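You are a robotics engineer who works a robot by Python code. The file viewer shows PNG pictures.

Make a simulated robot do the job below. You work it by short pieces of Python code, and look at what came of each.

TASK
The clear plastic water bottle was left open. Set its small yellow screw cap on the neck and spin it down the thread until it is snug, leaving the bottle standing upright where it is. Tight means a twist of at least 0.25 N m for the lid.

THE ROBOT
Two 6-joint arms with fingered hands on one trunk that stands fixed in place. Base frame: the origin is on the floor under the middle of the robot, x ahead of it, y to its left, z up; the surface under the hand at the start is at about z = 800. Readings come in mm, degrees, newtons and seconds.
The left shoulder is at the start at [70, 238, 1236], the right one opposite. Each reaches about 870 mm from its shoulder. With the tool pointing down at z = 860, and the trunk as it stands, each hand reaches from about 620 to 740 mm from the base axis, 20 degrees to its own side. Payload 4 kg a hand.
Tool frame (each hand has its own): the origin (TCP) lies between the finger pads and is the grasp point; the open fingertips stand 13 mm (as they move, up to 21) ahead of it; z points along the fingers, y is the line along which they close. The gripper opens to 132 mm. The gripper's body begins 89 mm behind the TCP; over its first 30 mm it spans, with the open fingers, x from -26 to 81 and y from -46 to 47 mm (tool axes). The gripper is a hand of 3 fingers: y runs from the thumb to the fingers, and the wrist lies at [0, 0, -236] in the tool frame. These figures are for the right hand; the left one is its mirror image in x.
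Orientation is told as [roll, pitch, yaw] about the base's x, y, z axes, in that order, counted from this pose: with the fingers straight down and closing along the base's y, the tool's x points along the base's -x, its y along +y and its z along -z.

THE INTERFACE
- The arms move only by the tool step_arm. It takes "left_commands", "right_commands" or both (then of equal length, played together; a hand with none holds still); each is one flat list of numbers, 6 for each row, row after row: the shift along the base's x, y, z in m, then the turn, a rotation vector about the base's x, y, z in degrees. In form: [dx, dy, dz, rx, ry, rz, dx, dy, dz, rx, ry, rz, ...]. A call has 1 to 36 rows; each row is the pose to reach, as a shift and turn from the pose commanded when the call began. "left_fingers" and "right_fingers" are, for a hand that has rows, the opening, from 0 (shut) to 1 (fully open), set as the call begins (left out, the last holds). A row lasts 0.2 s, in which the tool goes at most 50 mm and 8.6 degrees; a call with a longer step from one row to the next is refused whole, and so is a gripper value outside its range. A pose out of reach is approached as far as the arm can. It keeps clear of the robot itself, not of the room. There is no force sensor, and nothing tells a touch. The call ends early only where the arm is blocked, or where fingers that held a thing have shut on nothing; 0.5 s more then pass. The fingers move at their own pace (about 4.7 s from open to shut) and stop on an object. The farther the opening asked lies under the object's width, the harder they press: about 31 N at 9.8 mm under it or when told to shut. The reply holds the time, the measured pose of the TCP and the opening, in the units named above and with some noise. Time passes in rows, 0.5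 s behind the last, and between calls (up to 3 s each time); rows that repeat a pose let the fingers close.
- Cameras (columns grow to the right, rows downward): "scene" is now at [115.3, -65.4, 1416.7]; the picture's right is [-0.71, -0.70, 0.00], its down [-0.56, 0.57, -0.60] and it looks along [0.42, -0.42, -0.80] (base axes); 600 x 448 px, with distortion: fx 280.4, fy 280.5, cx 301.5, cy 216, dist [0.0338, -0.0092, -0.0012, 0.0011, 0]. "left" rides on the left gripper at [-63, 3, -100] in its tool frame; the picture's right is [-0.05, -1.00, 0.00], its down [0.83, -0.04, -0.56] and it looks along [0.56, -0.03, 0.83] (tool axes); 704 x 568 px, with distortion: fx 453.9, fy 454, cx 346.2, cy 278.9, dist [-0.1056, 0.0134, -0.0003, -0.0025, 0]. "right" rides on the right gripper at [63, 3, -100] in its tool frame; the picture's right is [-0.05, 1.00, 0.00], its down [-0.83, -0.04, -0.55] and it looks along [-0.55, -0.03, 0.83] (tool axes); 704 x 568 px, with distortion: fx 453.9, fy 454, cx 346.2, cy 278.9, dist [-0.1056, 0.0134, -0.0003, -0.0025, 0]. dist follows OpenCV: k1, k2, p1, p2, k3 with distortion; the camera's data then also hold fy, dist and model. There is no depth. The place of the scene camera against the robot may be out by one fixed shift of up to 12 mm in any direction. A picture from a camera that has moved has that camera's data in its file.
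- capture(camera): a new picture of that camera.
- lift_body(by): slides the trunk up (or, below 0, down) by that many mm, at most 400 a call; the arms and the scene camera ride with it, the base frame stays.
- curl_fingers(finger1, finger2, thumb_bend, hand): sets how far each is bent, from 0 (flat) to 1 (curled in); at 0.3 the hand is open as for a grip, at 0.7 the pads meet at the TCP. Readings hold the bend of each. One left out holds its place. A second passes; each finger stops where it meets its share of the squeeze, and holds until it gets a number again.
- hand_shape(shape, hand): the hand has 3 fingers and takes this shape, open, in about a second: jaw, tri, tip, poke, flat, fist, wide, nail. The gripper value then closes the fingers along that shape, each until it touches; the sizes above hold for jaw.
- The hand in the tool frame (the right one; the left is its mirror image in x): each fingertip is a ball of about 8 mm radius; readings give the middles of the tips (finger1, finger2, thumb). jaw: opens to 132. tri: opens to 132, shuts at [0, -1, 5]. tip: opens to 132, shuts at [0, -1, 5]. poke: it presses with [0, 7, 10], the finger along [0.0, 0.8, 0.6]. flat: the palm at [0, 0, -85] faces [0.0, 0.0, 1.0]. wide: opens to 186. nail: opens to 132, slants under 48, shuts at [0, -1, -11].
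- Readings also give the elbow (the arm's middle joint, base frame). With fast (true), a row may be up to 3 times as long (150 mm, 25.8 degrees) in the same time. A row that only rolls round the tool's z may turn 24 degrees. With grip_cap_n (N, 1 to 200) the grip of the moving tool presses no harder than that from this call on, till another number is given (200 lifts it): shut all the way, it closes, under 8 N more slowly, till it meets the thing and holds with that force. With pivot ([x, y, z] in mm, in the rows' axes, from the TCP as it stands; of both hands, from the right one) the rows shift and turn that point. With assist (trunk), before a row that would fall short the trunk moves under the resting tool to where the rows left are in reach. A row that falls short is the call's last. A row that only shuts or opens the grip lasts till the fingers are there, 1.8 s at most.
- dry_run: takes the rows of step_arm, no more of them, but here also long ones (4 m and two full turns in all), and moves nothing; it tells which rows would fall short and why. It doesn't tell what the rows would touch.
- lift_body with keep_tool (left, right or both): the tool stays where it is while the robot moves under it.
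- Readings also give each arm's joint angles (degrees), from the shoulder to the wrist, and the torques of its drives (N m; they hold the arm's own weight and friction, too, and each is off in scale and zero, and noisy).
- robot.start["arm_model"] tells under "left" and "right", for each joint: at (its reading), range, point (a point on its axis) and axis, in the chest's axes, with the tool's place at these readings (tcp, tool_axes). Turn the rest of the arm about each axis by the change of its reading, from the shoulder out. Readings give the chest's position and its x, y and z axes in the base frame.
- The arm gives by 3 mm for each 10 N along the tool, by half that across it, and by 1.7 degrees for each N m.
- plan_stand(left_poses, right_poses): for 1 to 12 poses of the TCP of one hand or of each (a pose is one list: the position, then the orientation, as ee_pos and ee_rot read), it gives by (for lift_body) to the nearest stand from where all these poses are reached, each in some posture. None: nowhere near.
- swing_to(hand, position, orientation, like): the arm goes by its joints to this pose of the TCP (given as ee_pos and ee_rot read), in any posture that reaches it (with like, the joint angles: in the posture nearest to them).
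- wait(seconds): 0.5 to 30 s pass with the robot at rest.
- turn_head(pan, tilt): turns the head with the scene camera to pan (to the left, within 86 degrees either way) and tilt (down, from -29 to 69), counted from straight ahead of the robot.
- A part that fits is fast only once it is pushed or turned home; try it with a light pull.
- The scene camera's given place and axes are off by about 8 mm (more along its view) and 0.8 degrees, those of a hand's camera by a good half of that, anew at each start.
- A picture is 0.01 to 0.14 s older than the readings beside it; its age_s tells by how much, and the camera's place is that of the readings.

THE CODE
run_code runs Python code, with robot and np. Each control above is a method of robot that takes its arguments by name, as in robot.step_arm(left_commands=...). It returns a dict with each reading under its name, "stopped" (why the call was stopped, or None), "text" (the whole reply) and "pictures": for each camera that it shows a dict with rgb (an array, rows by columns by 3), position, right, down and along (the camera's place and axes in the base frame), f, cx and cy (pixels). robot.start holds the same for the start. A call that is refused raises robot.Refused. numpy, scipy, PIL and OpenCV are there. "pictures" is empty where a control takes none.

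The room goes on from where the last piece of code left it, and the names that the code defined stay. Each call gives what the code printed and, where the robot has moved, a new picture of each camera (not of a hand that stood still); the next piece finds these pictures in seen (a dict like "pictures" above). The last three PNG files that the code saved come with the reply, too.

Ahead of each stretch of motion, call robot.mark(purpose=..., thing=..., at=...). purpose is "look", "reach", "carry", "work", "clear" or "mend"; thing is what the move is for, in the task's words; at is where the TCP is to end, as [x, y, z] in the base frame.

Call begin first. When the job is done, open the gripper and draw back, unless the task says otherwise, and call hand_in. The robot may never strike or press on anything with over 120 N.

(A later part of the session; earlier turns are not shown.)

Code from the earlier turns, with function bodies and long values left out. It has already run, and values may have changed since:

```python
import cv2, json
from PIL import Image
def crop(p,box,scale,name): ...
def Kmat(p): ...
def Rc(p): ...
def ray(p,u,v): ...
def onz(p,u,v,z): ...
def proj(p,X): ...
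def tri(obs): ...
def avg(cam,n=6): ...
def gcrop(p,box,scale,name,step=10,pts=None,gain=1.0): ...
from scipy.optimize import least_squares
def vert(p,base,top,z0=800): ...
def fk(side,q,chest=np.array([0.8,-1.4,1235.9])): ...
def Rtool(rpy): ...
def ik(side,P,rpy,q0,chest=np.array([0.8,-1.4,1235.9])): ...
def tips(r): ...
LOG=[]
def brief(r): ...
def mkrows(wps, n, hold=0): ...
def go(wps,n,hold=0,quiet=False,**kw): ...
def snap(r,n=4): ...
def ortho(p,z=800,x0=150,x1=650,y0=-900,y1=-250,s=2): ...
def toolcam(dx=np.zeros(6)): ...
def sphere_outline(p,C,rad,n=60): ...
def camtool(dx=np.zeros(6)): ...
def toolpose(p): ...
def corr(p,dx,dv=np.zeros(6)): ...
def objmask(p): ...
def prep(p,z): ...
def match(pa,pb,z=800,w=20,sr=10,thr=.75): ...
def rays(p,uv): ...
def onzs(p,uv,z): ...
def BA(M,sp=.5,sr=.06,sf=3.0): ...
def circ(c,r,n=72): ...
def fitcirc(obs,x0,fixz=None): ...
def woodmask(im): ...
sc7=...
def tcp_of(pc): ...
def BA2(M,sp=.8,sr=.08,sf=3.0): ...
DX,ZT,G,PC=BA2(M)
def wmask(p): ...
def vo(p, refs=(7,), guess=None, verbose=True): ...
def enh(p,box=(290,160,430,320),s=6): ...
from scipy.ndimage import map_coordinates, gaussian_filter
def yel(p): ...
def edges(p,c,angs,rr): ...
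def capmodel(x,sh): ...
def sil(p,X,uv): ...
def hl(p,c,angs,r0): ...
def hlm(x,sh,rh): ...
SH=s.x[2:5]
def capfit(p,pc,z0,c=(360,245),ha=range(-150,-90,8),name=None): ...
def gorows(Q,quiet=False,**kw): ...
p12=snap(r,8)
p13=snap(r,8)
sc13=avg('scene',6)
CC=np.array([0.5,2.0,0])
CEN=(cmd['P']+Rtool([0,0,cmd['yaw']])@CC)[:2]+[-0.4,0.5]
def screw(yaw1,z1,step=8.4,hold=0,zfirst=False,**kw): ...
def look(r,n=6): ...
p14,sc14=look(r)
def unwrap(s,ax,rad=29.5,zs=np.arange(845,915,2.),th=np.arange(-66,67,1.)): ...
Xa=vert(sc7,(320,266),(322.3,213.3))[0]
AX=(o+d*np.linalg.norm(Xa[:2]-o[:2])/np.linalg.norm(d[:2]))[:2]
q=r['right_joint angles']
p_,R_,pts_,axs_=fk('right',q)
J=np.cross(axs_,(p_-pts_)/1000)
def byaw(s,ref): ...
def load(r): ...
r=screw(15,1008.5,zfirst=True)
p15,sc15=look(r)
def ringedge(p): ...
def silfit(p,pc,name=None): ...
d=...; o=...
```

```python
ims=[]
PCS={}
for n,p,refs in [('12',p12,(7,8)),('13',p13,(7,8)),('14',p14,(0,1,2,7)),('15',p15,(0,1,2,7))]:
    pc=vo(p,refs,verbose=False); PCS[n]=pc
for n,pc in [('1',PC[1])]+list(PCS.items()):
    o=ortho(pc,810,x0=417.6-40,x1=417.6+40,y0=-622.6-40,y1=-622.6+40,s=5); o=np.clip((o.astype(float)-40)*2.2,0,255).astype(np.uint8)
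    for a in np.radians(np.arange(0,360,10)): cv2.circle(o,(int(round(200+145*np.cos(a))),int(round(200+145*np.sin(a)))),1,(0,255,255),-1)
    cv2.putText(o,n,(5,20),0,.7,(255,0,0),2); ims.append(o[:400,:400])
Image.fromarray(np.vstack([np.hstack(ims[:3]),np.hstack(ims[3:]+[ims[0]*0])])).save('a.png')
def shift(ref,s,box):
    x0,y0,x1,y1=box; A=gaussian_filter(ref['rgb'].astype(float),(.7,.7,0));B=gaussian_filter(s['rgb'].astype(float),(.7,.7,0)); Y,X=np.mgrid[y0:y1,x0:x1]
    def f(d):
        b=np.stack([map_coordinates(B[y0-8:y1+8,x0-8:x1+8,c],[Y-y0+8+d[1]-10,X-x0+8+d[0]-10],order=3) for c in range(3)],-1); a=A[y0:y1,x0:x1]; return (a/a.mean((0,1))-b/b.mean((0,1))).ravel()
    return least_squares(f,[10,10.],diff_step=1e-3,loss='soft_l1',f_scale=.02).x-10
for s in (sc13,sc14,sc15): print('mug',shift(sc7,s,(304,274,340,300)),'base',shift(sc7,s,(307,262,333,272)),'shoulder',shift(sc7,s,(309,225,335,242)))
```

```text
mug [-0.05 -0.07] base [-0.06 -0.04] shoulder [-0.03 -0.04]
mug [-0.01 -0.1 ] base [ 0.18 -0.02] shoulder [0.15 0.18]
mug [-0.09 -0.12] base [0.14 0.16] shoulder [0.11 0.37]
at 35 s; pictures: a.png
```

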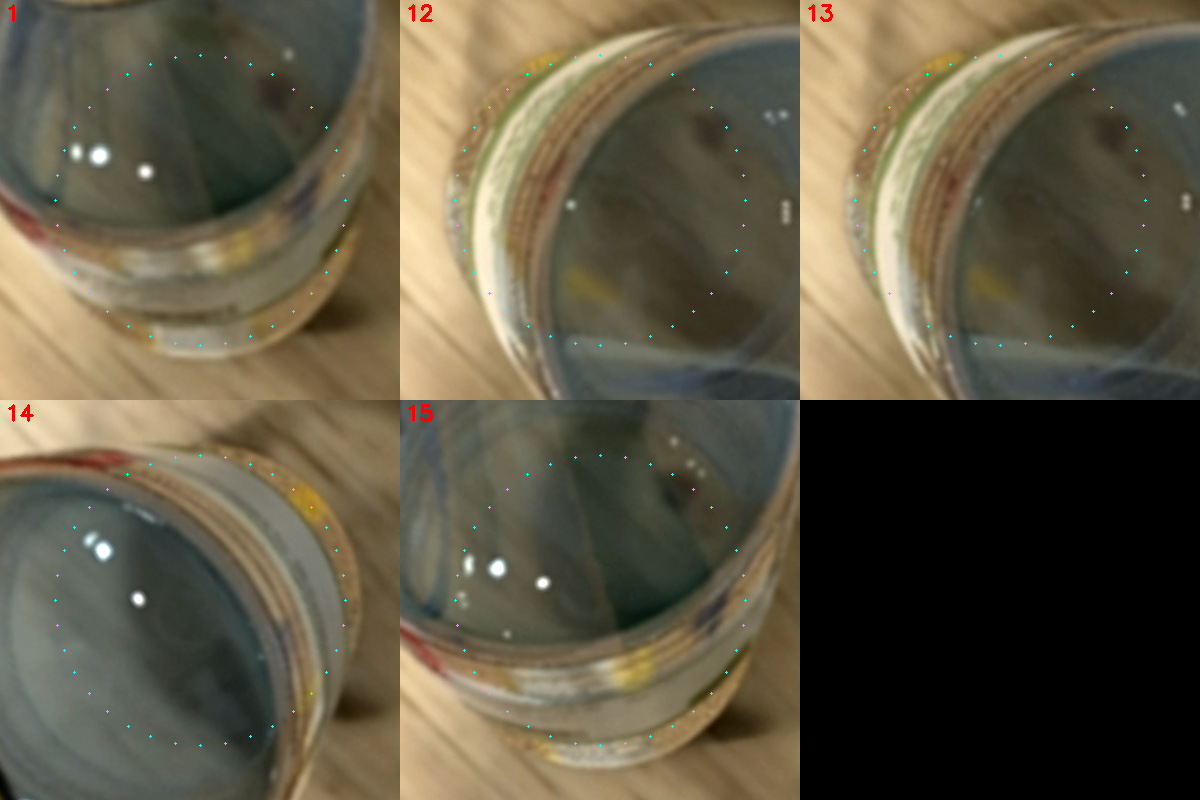

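```python
CEN=CEN+[-1.2,0.2]
def basepic(pc,name='c.png'):
    ims=[]
    for q in (PC[1],pc):
        o=ortho(q,810,x0=417.6-40,x1=417.6+40,y0=-622.6-40,y1=-622.6+40,s=5); o=np.clip((o.astype(float)-40)*2.2,0,255).astype(np.uint8)
        for a in np.radians(np.arange(0,360,10)): cv2.circle(o,(int(round(200+157*np.cos(a))),int(round(200+157*np.sin(a)))),1,(0,255,255),-1)
        ims.append(o[:400,:400])
    Image.fromarray(np.hstack(ims)).save(name)
def status(r):
    p,s=look(r); t=r['right_joint torques']
    print('bottle yaw',byaw(s,sc7),'load',load(r),'Fxy',round(-(t[5]+.18)/.23,1),round((t[4]-.22)/.23,1),'tau7',t[6])
    try:
        pc=vo(p,(0,1,2,7)); RE=ringedge(p); f=least_squares(lambda y:np.linalg.norm(onzs(pc,RE,G[2])[:,:2]-y,axis=1)-15.95,G[:2]); E=edges(p,(359,246),[90],lambda a:60)
        d=onzs(pc,E,1020)[0]; o=pc['position']; L=np.linalg.norm(f.x-o[:2])+14.33; zt=o[2]-(o[2]-1020)*L/np.linalg.norm(d[:2]-o[:2])
        print(' ring centre',f.x,'rms',f.fun.std().round(2),'ring v',RE[:,1].min().round(1),'far v',E[0,1].round(1),'cap top z',zt.round(2)); basepic(pc)
    except Exception as e: print('vo failed',e)
    return p,s
r=screw(-15,1004,step=5,zfirst=True)
p16,sc16=status(r)
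```

```text
t 36.7 stopped None cmd [ 417.49 -625.05 1004.  ] -15.0
   right_ee_pos [416.3, -623.5, 1014.3]
   right_ee_rot [-0.1, -0.2, -15.0]
   right_opening 25.4
   right_bend [0.64, 0.64, 0.63]
   right_fingertips [[11.8, 18.5, 3.9], [-11.8, 18.9, 3.7], [-0.6, -19.6, 2.1]]
   right_joint angles [-9.5, 100.5, 0.0, 82.1, -78.4, 81.9, 97.1]
   right_joint torques [4.11, 8.07, -1.34, -0.68, 0.29, -0.33, 0.12]
   chest position [-0.4, -0.3, 1234.8]
cam tcp [ 417.08 -623.93 1014.13]
bottle yaw (0.566, 14) load 13.9 Fxy 0.7 0.3 tau7 0.12
VO n 115 tcp [ 416.25 -623.62 1015.08] rpy [ -0.17  -0.2  -14.87] cap bottom [ 416.43 -621.34 1003.28]
 ring centre [ 415.32 -621.33] rms 0.12 ring v 178.4 far v 308.3 cap top z 1019.05
at 37 s; pictures: scene, right, a.png, b.png, c.png
```

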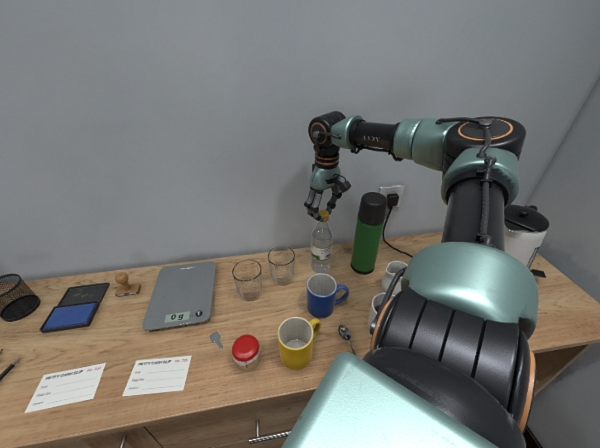

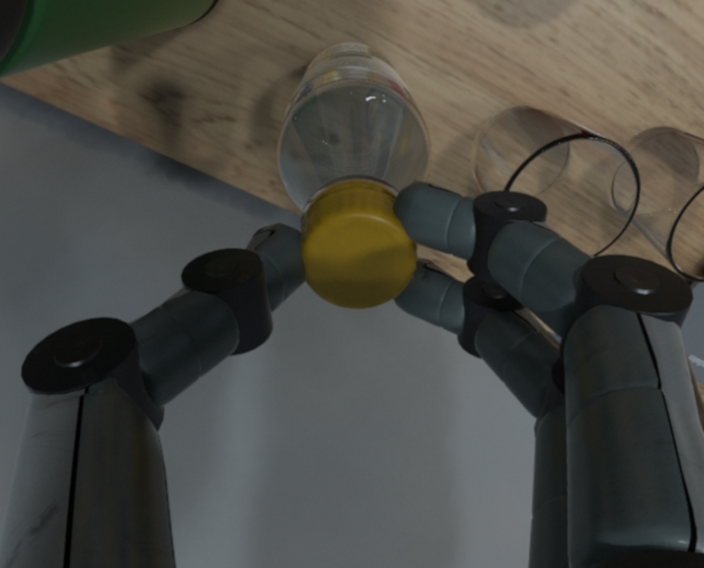

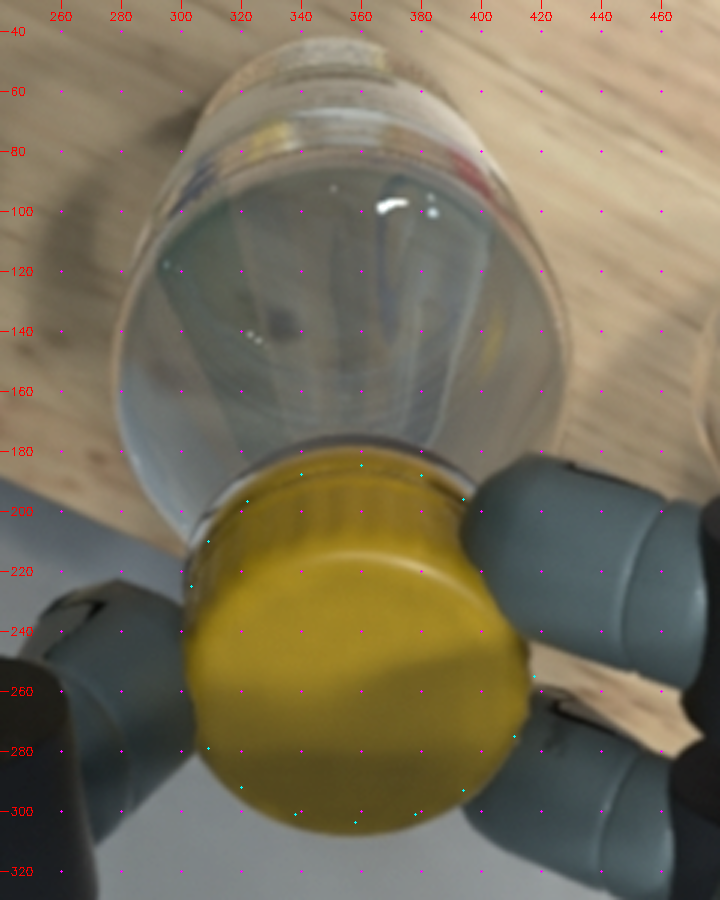

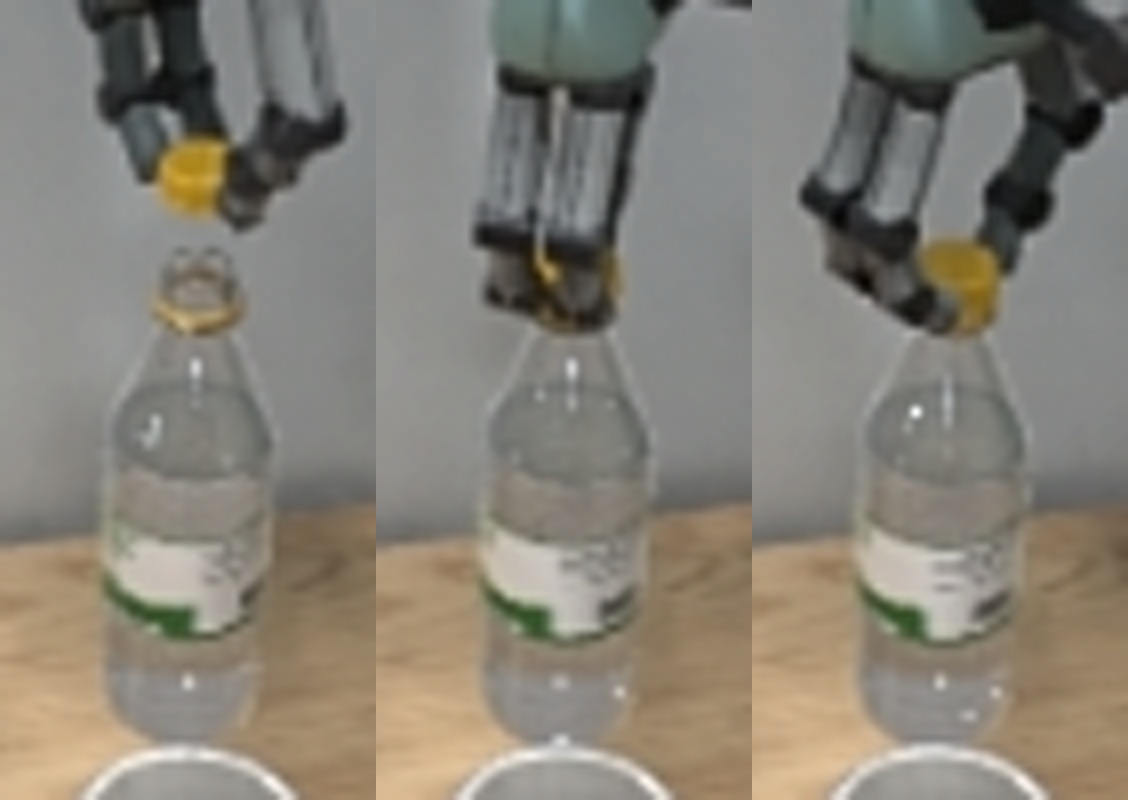

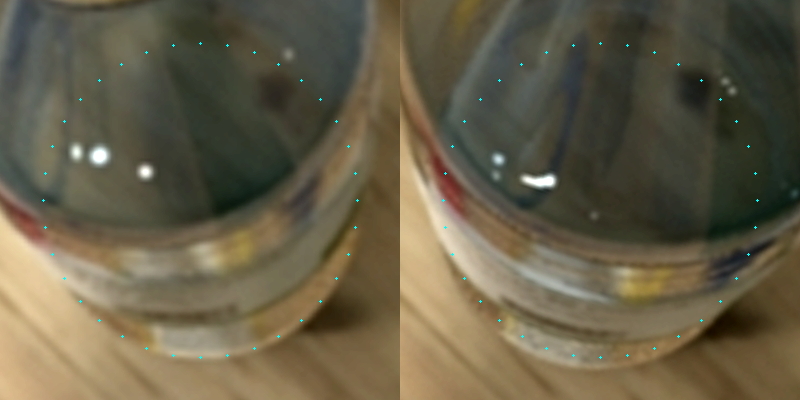

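```python
CEN=CEN+[-0.2,-0.3]
r=screw(-45,999,step=5,zfirst=True)
p17,sc17=status(r)
```

```text
t 38.2 stopped None cmd [ 416.26 -625.06  999.  ] -45.0
   right_ee_pos [415.7, -622.8, 1012.2]
   right_ee_rot [0.3, -0.4, -44.5]
   right_opening 26.1
   right_bend [0.64, 0.64, 0.63]
   right_fingertips [[12.0, 19.2, 3.6], [-11.8, 18.9, 3.7], [0.0, -17.6, 2.8]]
   right_joint angles [-8.2, 98.9, 0.0, 82.3, -79.9, 82.6, 126.9]
   right_joint torques [1.26, 5.34, -1.22, -0.76, -0.18, -0.08, 0.25]
   chest position [0.4, 2.9, 1234.6]
cam tcp [ 416.14 -621.78 1014.63]
bottle yaw (0.458, 41) load 21.6 Fxy -0.4 -1.7 tau7 0.25
VO n 83 tcp [ 416.01 -622.46 1013.66] rpy [  0.2   -0.43 -44.52] cap bottom [ 417.37 -620.54 1001.87]
 ring centre [ 416.97 -619.16] rms 0.09 ring v 179.7 far v 310.2 cap top z 1018.64
at 38 s; pictures: scene, right, a.png, b.png, c.png
```

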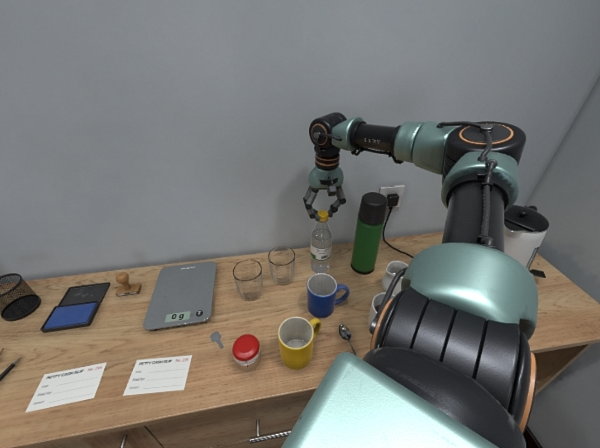

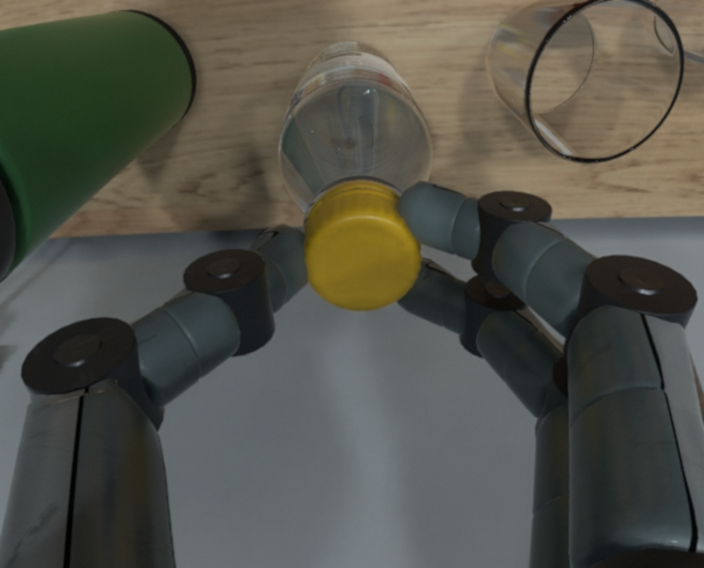

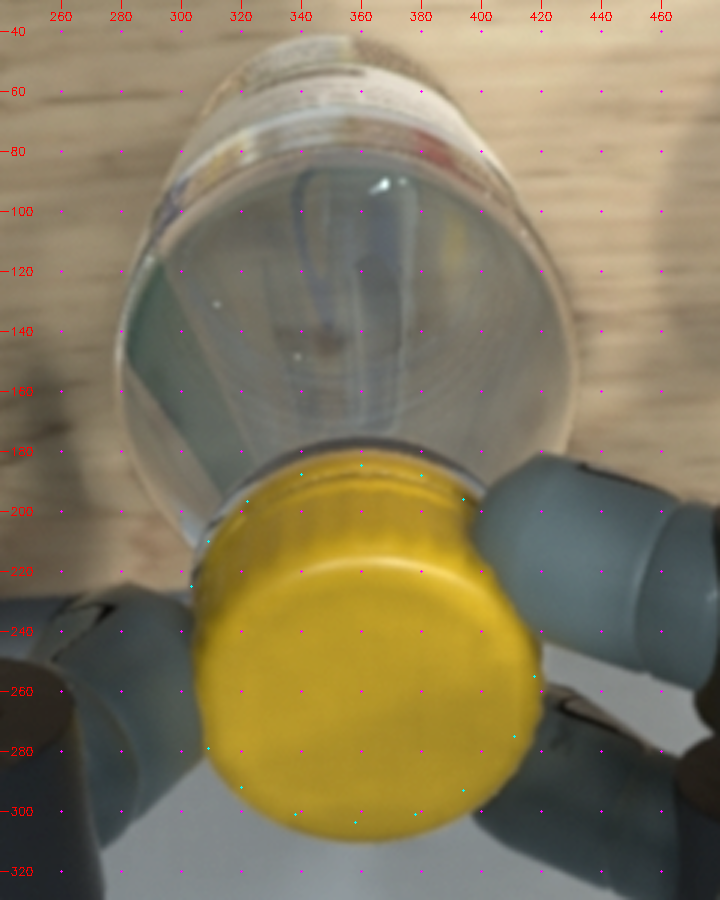

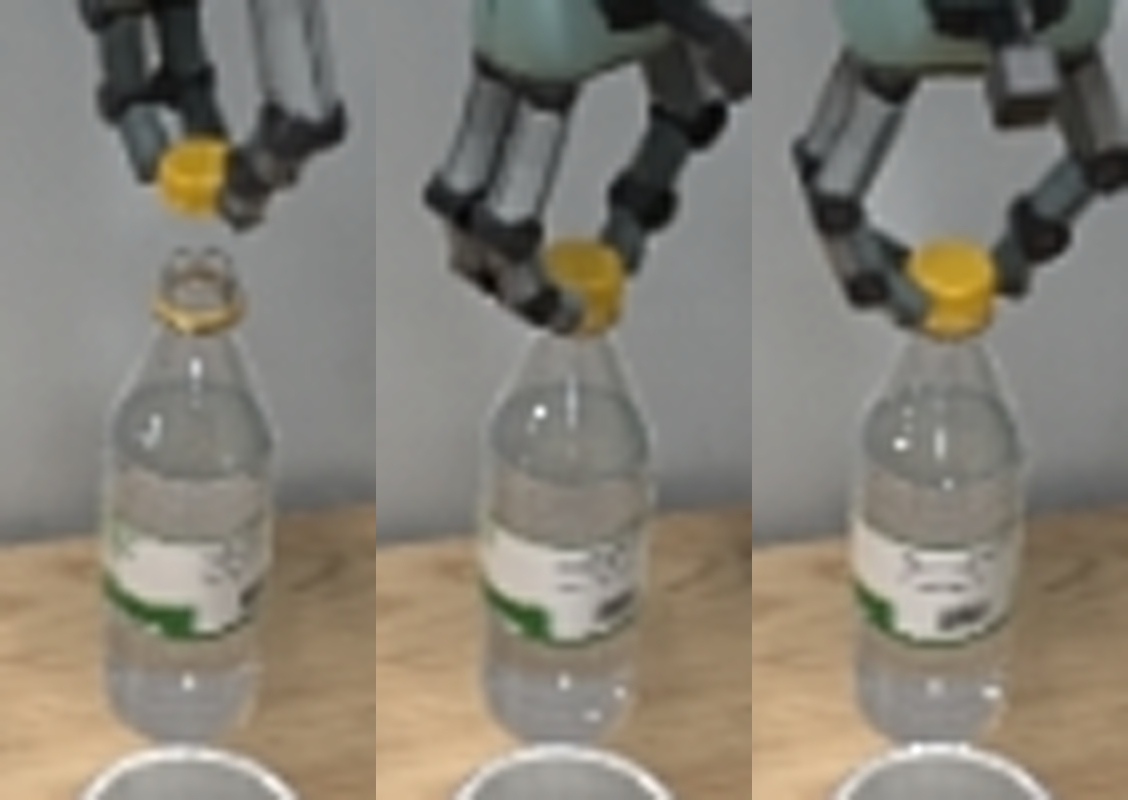

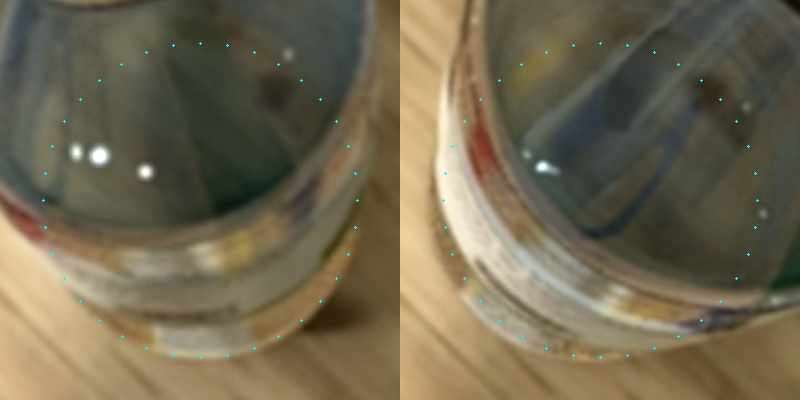

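```python
CEN=CEN+[0.2,0.7]
r=gorows([np.r_[CEN-(Rtool([0,0,y])@CC)[:2],z,y] for z,y in [(997.5,-45),(995.5,-45),(993.5,-45.5),(992,-46.5),(992,-48)]])
p18,sc18=status(r); print('yaw vs last',byaw(sc18,sc17))
```

```text
t 39.5 stopped None cmd [ 416.37 -624.3   992.  ] -48.0
   right_ee_pos [415.8, -622.4, 1010.3]
   right_ee_rot [0.2, -0.8, -47.6]
   right_opening 27.6
   right_bend [0.64, 0.64, 0.63]
   right_fingertips [[12.0, 20.2, 3.0], [-11.8, 18.9, 3.7], [0.7, -17.8, 2.5]]
   right_joint angles [-8.5, 98.9, 0.0, 82.7, -80.5, 82.1, 130.5]
   right_joint torques [-2.07, 2.72, -1.07, 0.35, 0.78, -0.19, 0.22]
   chest position [-1.8, 4.8, 1234.9]
cam tcp [ 415.93 -621.95 1011.56]
bottle yaw (0.455, 44) load 29.8 Fxy 0.0 2.4 tau7 0.22
VO n 75 tcp [ 415.1  -622.25 1011.84] rpy [  0.12  -0.97 -47.64] cap bottom [ 416.63 -620.5  1000.04]
 ring centre [ 415.94 -618.87] rms 0.18 ring v 181.0 far v 310.9 cap top z 1017.57
yaw vs last (0.836, 2)
at 40 s; pictures: scene, right, a.png, b.png, c.png
```

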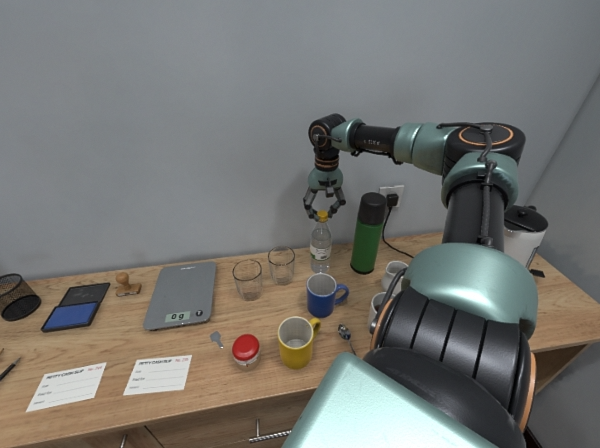

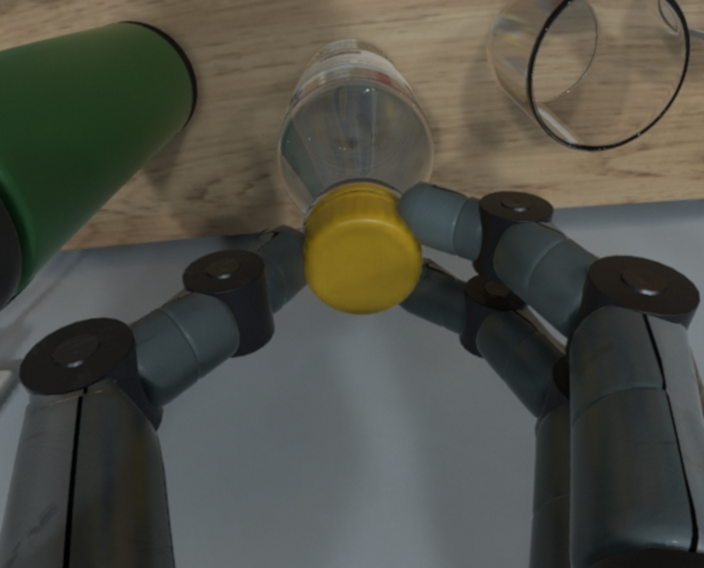

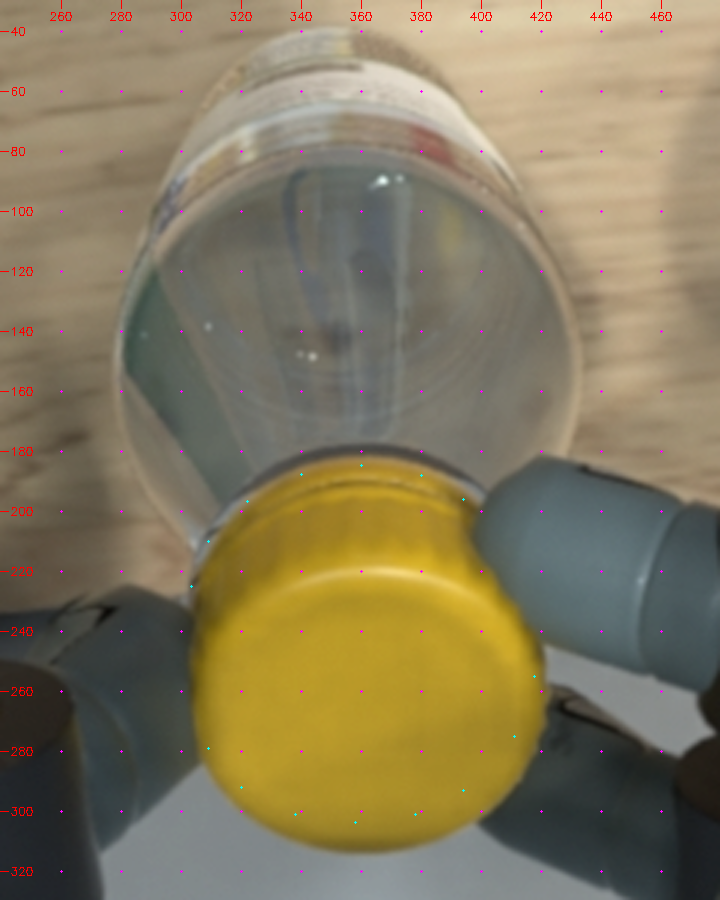

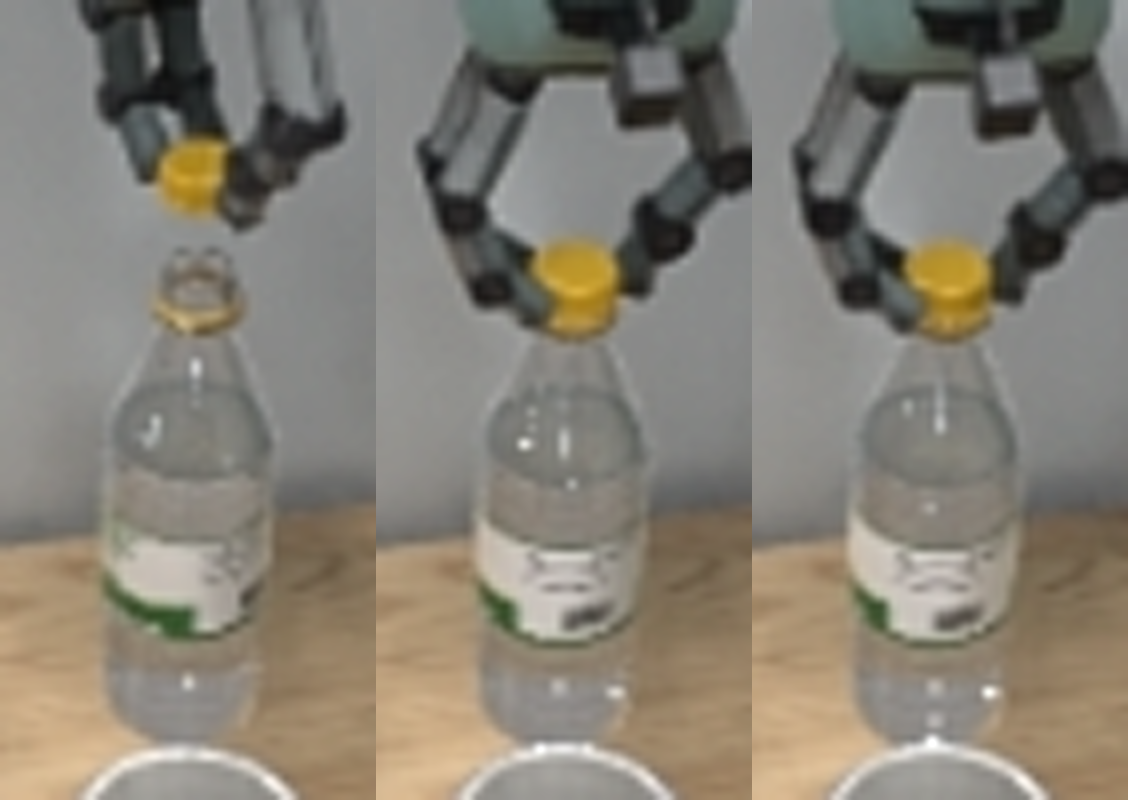

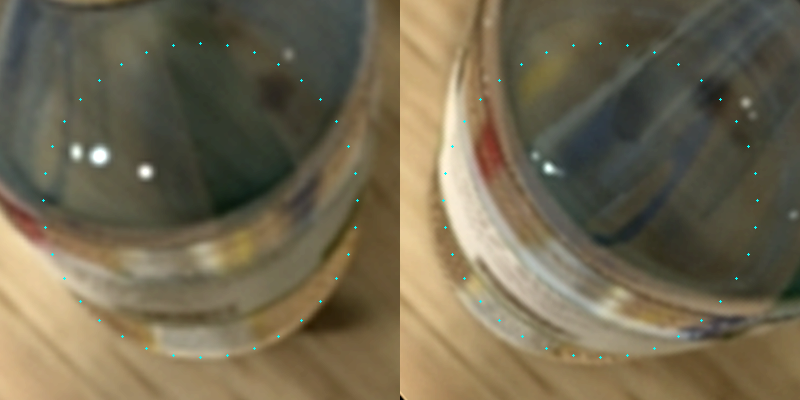

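```python
def labelstrip(p):
    # label seen from the hand camera, unrolled along its arc
    a=np.radians(np.arange(-140,-40,.5)); rr=np.arange(66,40,-.5)
    U=349+np.outer(rr,np.cos(a)); V=110+np.outer(rr,np.sin(a))
    return np.stack([map_coordinates(p['rgb'][...,c].astype(float),[V,U],order=3) for c in range(3)],-1)
def byaw2(s,ref):
    d=shift(ref,s,(304,274,340,300)); q=dict(s); q['rgb']=cv2.warpAffine(s['rgb'],np.float32([[1,0,-d[0]],[0,1,-d[1]]]),(600,448),flags=cv2.INTER_CUBIC); return byaw(q,ref)
PS=[p17,p18]
CEN=CEN+[0,-0.3]
for y in (-52,-56,-60):
    r=screw(y,991.5,step=2,quiet=True); p=snap(r,4); s=avg('scene',4); PS.append(p)
    print(y,r['right_ee_pos'],r['right_ee_rot'],r['right_opening'],r['right_joint torques'],'load',load(r),'bottle',byaw2(s,sc18),'far v',edges(p,(362,250),[90],lambda a:65)[0,1])
    if r['right_ee_pos'][2]<1007.5: break
p19,sc19=look(r)
Image.fromarray(np.vstack([cv2.resize(np.clip((p['rgb'][30:85,290:410].astype(float)-60)*2.6,0,255).astype(np.uint8),None,fx=4,fy=4,interpolation=cv2.INTER_CUBIC) for p in PS])).save('c.png')
```

```text
-52 [415.8, -622.4, 1010.1] [0.2, -0.7, -51.5] 27.7 [-1.06, 1.99, -1.1, -0.57, -0.13, -0.26, 0.3] load 29.3 bottle (0.915, 1) far v 313.6
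-56 [415.0, -621.9, 1009.6] [0.4, -0.7, -55.5] 27.7 [-2.36, 2.17, -1.36, 0.19, 0.0, -0.2, 0.33] load 30.9 bottle (0.789, 2) far v 314.6000000000001
-60 [415.1, -621.7, 1009.6] [0.3, -0.8, -59.5] 27.8 [-0.96, 2.97, -1.15, -0.79, -0.25, -0.18, 0.43] load 27.8 bottle (0.537, 3) far v 314.6000000000001
cam tcp [ 416.02 -622.03 1010.  ]
at 42 s; pictures: scene, right, a.png, b.png, c.png
```

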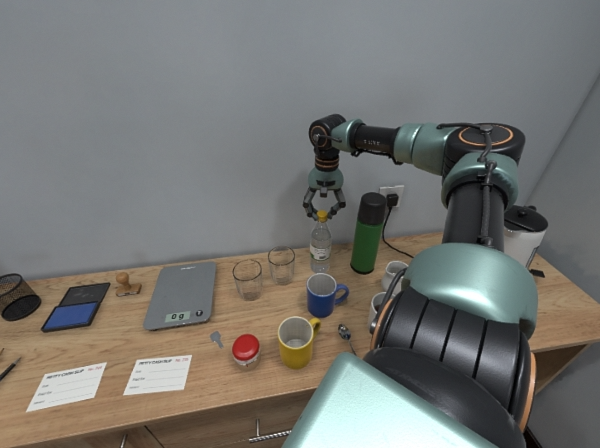

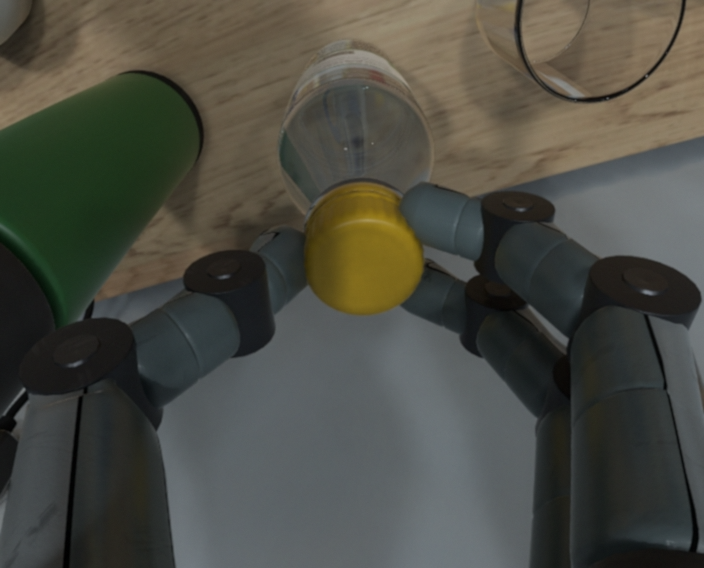

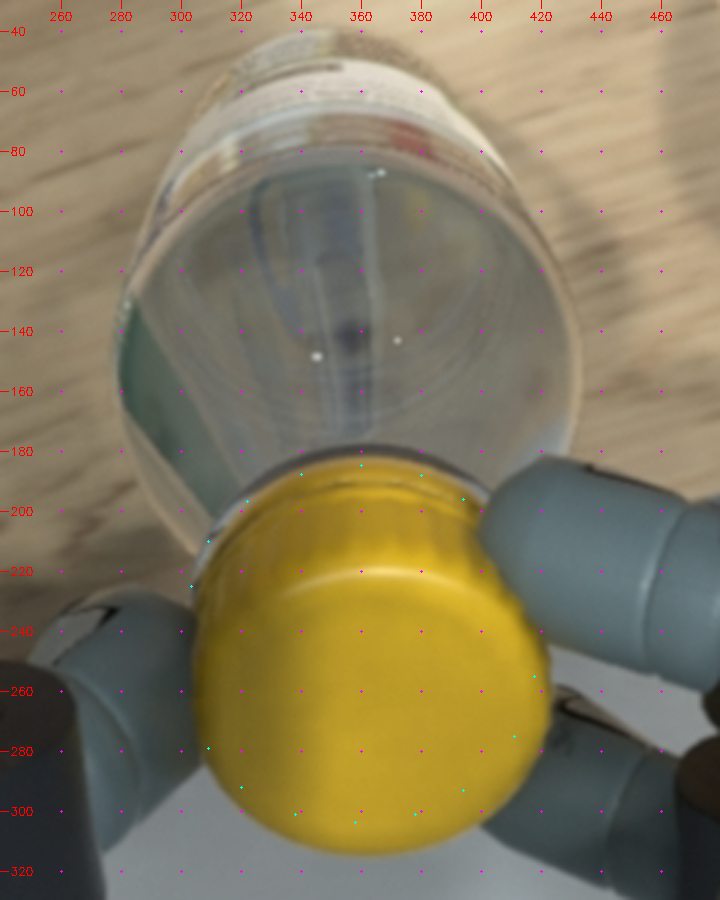

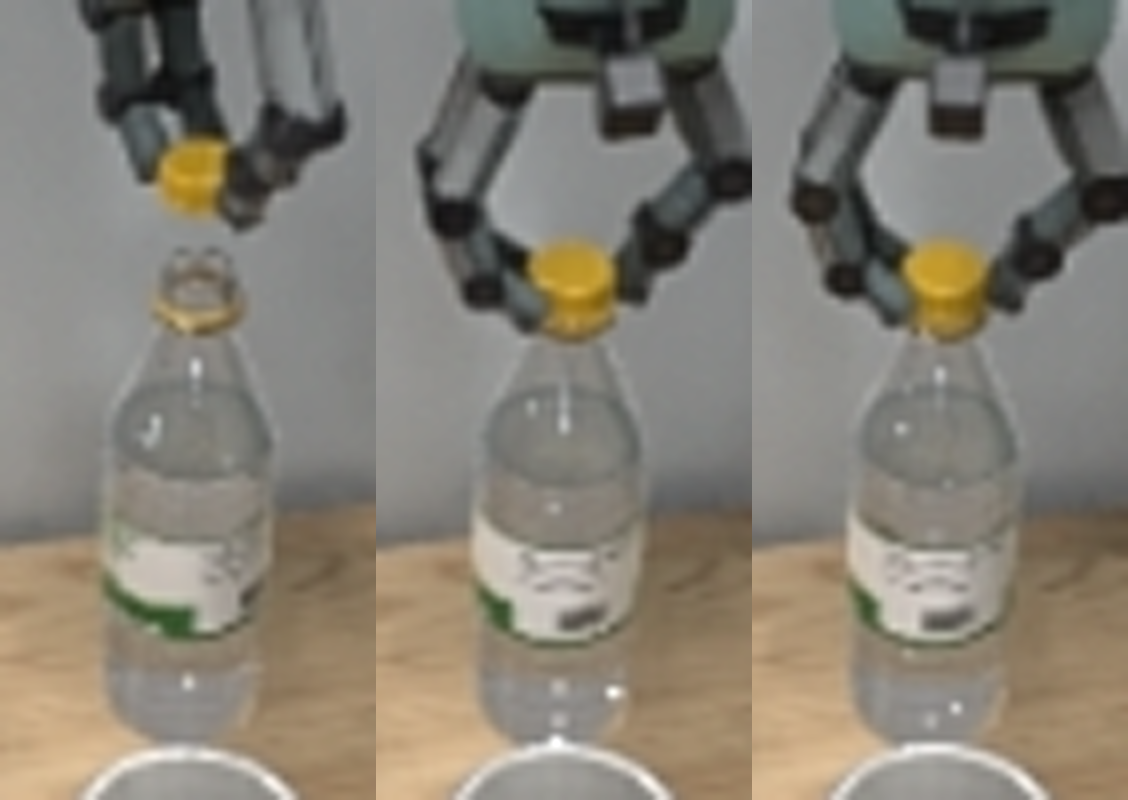

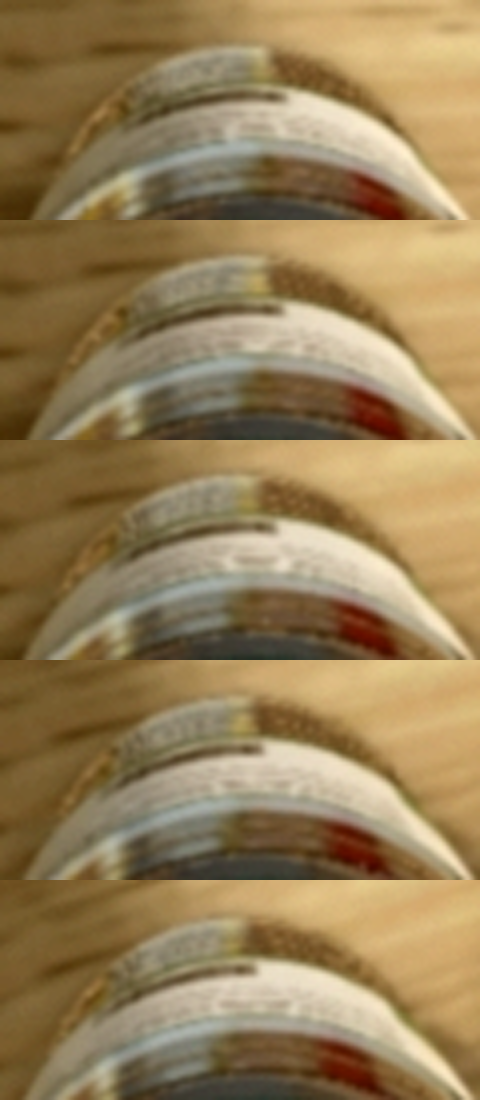

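```python
def knurl(p):
    pt=toolcam(DX); pt['rgb']=p['rgb']
    E=edges(p,(362,252),list(range(58,135,7))+[2,8,14],lambda a:60)
    RE=edges(p,(359,232),range(-135,-55,8),lambda a:52)
    s=least_squares(lambda y:np.r_[sil(pt,capmodel([0,0,0,0,0],SH)*[1,1,-1]+y-10,E),sil(pt,circ([y[0]-10,y[1]-10,y[2]-10+3.6],15.8),RE)],[10.5,12,19],diff_step=1e-3); c=s.x-10
    th=np.radians(np.arange(-70,40,.25)); zz=np.arange(4,-13,-.1); T,Z=np.meshgrid(th,zz)
    uv=proj(pt,np.c_[c[0]+15.1*np.cos(T.ravel()),c[1]+15.1*np.sin(T.ravel()),c[2]+Z.ravel()])
    g=map_coordinates(p['rgb'][...,:2].mean(2),[uv[:,1],uv[:,0]],order=3).reshape(T.shape); return c,g
rows=[];prof=[]
for p in [p16]+PS[:-1]+[avg('right',16)]:
    c,g=knurl(p); h=g/gaussian_filter(g,(0,25))-1; rows.append(np.clip(128+h*2500,0,255)); 
    k=h[60:120].mean(0); th=np.arange(-70,40,.25); w=np.exp(-((th+10)/30)**2)
    per=np.arange(9,18,.1); a=[abs((k*w*np.exp(-2j*np.pi*th/q)).sum()) for q in per]; z=(k*w*np.exp(-2j*np.pi*th/12)).sum()
    print(c,'period',per[np.argmax(a)].round(1),'phase deg',(-np.angle(z)/2/np.pi*12).round(2),abs(z).round(2))
Image.fromarray(cv2.resize(np.vstack(rows).astype(np.uint8),None,fx=2,fy=1)).save('a.png')
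print(r['text'])
```

```text
[2.31 2.04 7.76] period 12.9 phase deg 2.21 1.71
[2.28 2.88 6.82] period 13.2 phase deg 2.01 0.92
[2.31 2.88 5.27] period 12.8 phase deg 3.32 1.14
[2.46 3.08 5.1 ] period 12.9 phase deg 3.15 0.83
[2.47 3.16 4.71] period 13.1 phase deg 3.48 0.78
[2.52 3.18 4.63] period 13.3 phase deg 3.15 0.34
t: 42.0
left_ee_pos: [310.8, 328.8, 1099.8]
left_ee_rot: [-0.2, -0.1, 0.0]
left_opening: 132.2
left_shape: jaw
left_bend: [0.3, 0.3, 0.3]
left_fingertips: [[-12.3, 73.6, 4.1], [12.0, 73.4, 5.3], [0.1, -75.0, 3.4]]
left_joint angles: [11.8, 118.8, 0.0, 139.4, -61.7, 77.0, -47.0]
left_joint torques: [5.05, 8.19, 0.17, -3.09, -0.23, 0.07, 0.13]
left_elbow: [68.4, 519.1, 1391.3]
right_ee_pos: [415.1, -621.7, 1009.6]
right_ee_rot: [0.3, -0.8, -59.5]
right_opening: 27.8
right_shape: jaw
right_bend: [0.63, 0.64, 0.63]
right_fingertips: [[12.0, 20.2, 3.0], [-11.8, 18.9, 3.7], [0.7, -17.8, 2.5]]
right_joint angles: [-8.5, 98.7, 0.0, 82.6, -80.4, 82.1, 142.2]
right_joint torques: [-0.96, 2.97, -1.15, -0.79, -0.25, -0.18, 0.43]
right_elbow: [105.4, -552.6, 1279.4]
right joints allow a turn about the tool's z of: [30.0, -310.0]
trunk travel left (down, up): [-681.0, 259.0]
chest position: [-1.9, 5.1, 1235.0]
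chest axes: [[1.0, 0.0, 0.0016], [0.0, 1.0, -0.0035], [-0.0016, 0.0035, 1.0]]
head pan, tilt: [-55.1, 36.0]
at 42 s; pictures: a.png
```

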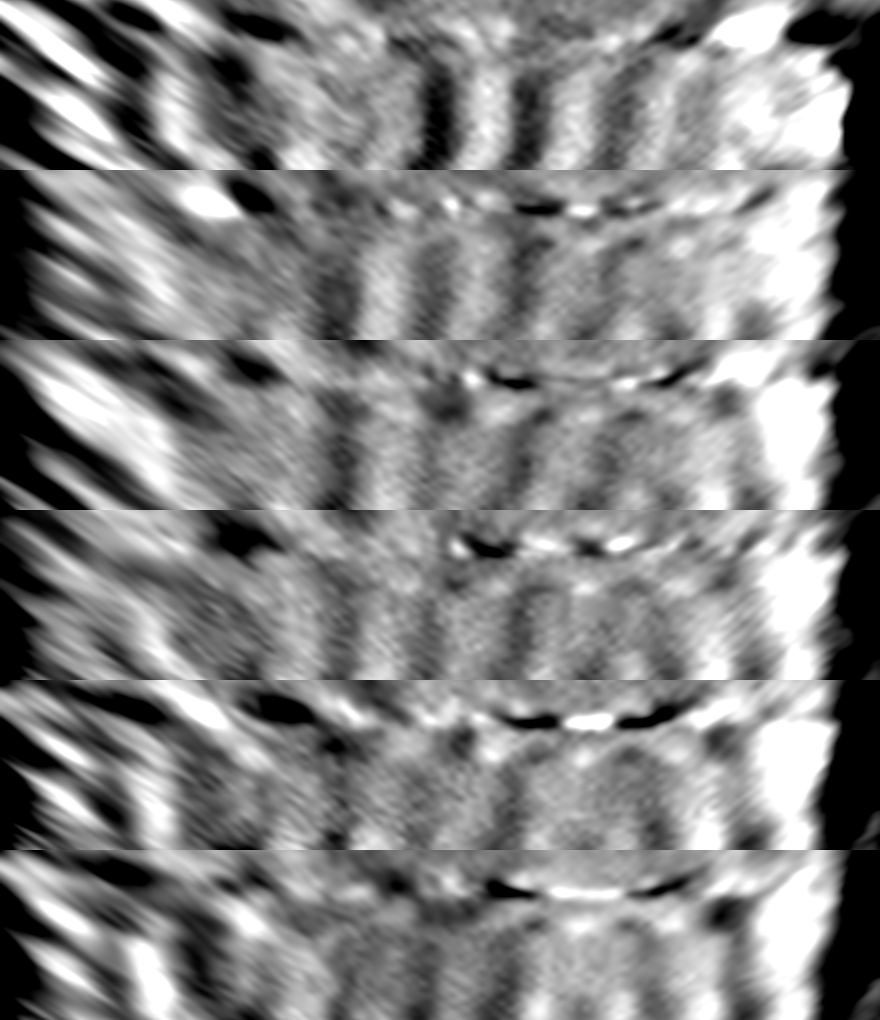

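```python
CEN=CEN+[0,0.3]
r=screw(-66,989.5,step=2,hold=1,zfirst=True); p20,sc20=look(r); PS.append(p20)
print('load',load(r),'bottle vs last',byaw2(sc20,sc19),'total',byaw2(sc20,sc7),knurl(p20)[0])
Image.fromarray(np.vstack([cv2.resize(np.clip((p['rgb'][30:85,290:410].astype(float)-60)*2.6,0,255).astype(np.uint8),None,fx=4,fy=4,interpolation=cv2.INTER_CUBIC) for p in PS[-3:]])).save('c.png')
```

```text
t 43.3 stopped None cmd [ 415.9  -623.86  989.5 ] -66.0
   right_ee_pos [414.9, -620.4, 1009.2]
   right_ee_rot [0.2, -0.6, -65.6]
   right_opening 27.8
   right_bend [0.63, 0.64, 0.63]
   right_fingertips [[12.0, 20.2, 3.0], [-11.8, 18.9, 3.7], [0.7, -17.8, 2.5]]
   right_joint angles [-9.9, 99.8, 0.0, 82.6, -79.3, 81.0, 148.2]
   right_joint torques [-1.8, 0.84, -1.32, -0.13, 0.25, -0.09, 0.29]
   chest position [-1.5, 4.6, 1234.6]
cam tcp [ 416.76 -620.89 1011.36]
load 31.8 bottle vs last (0.663, 3) total (0.25, 59) [2.53 3.2  3.73]
at 43 s; pictures: scene, right, a.png, b.png, c.png
```

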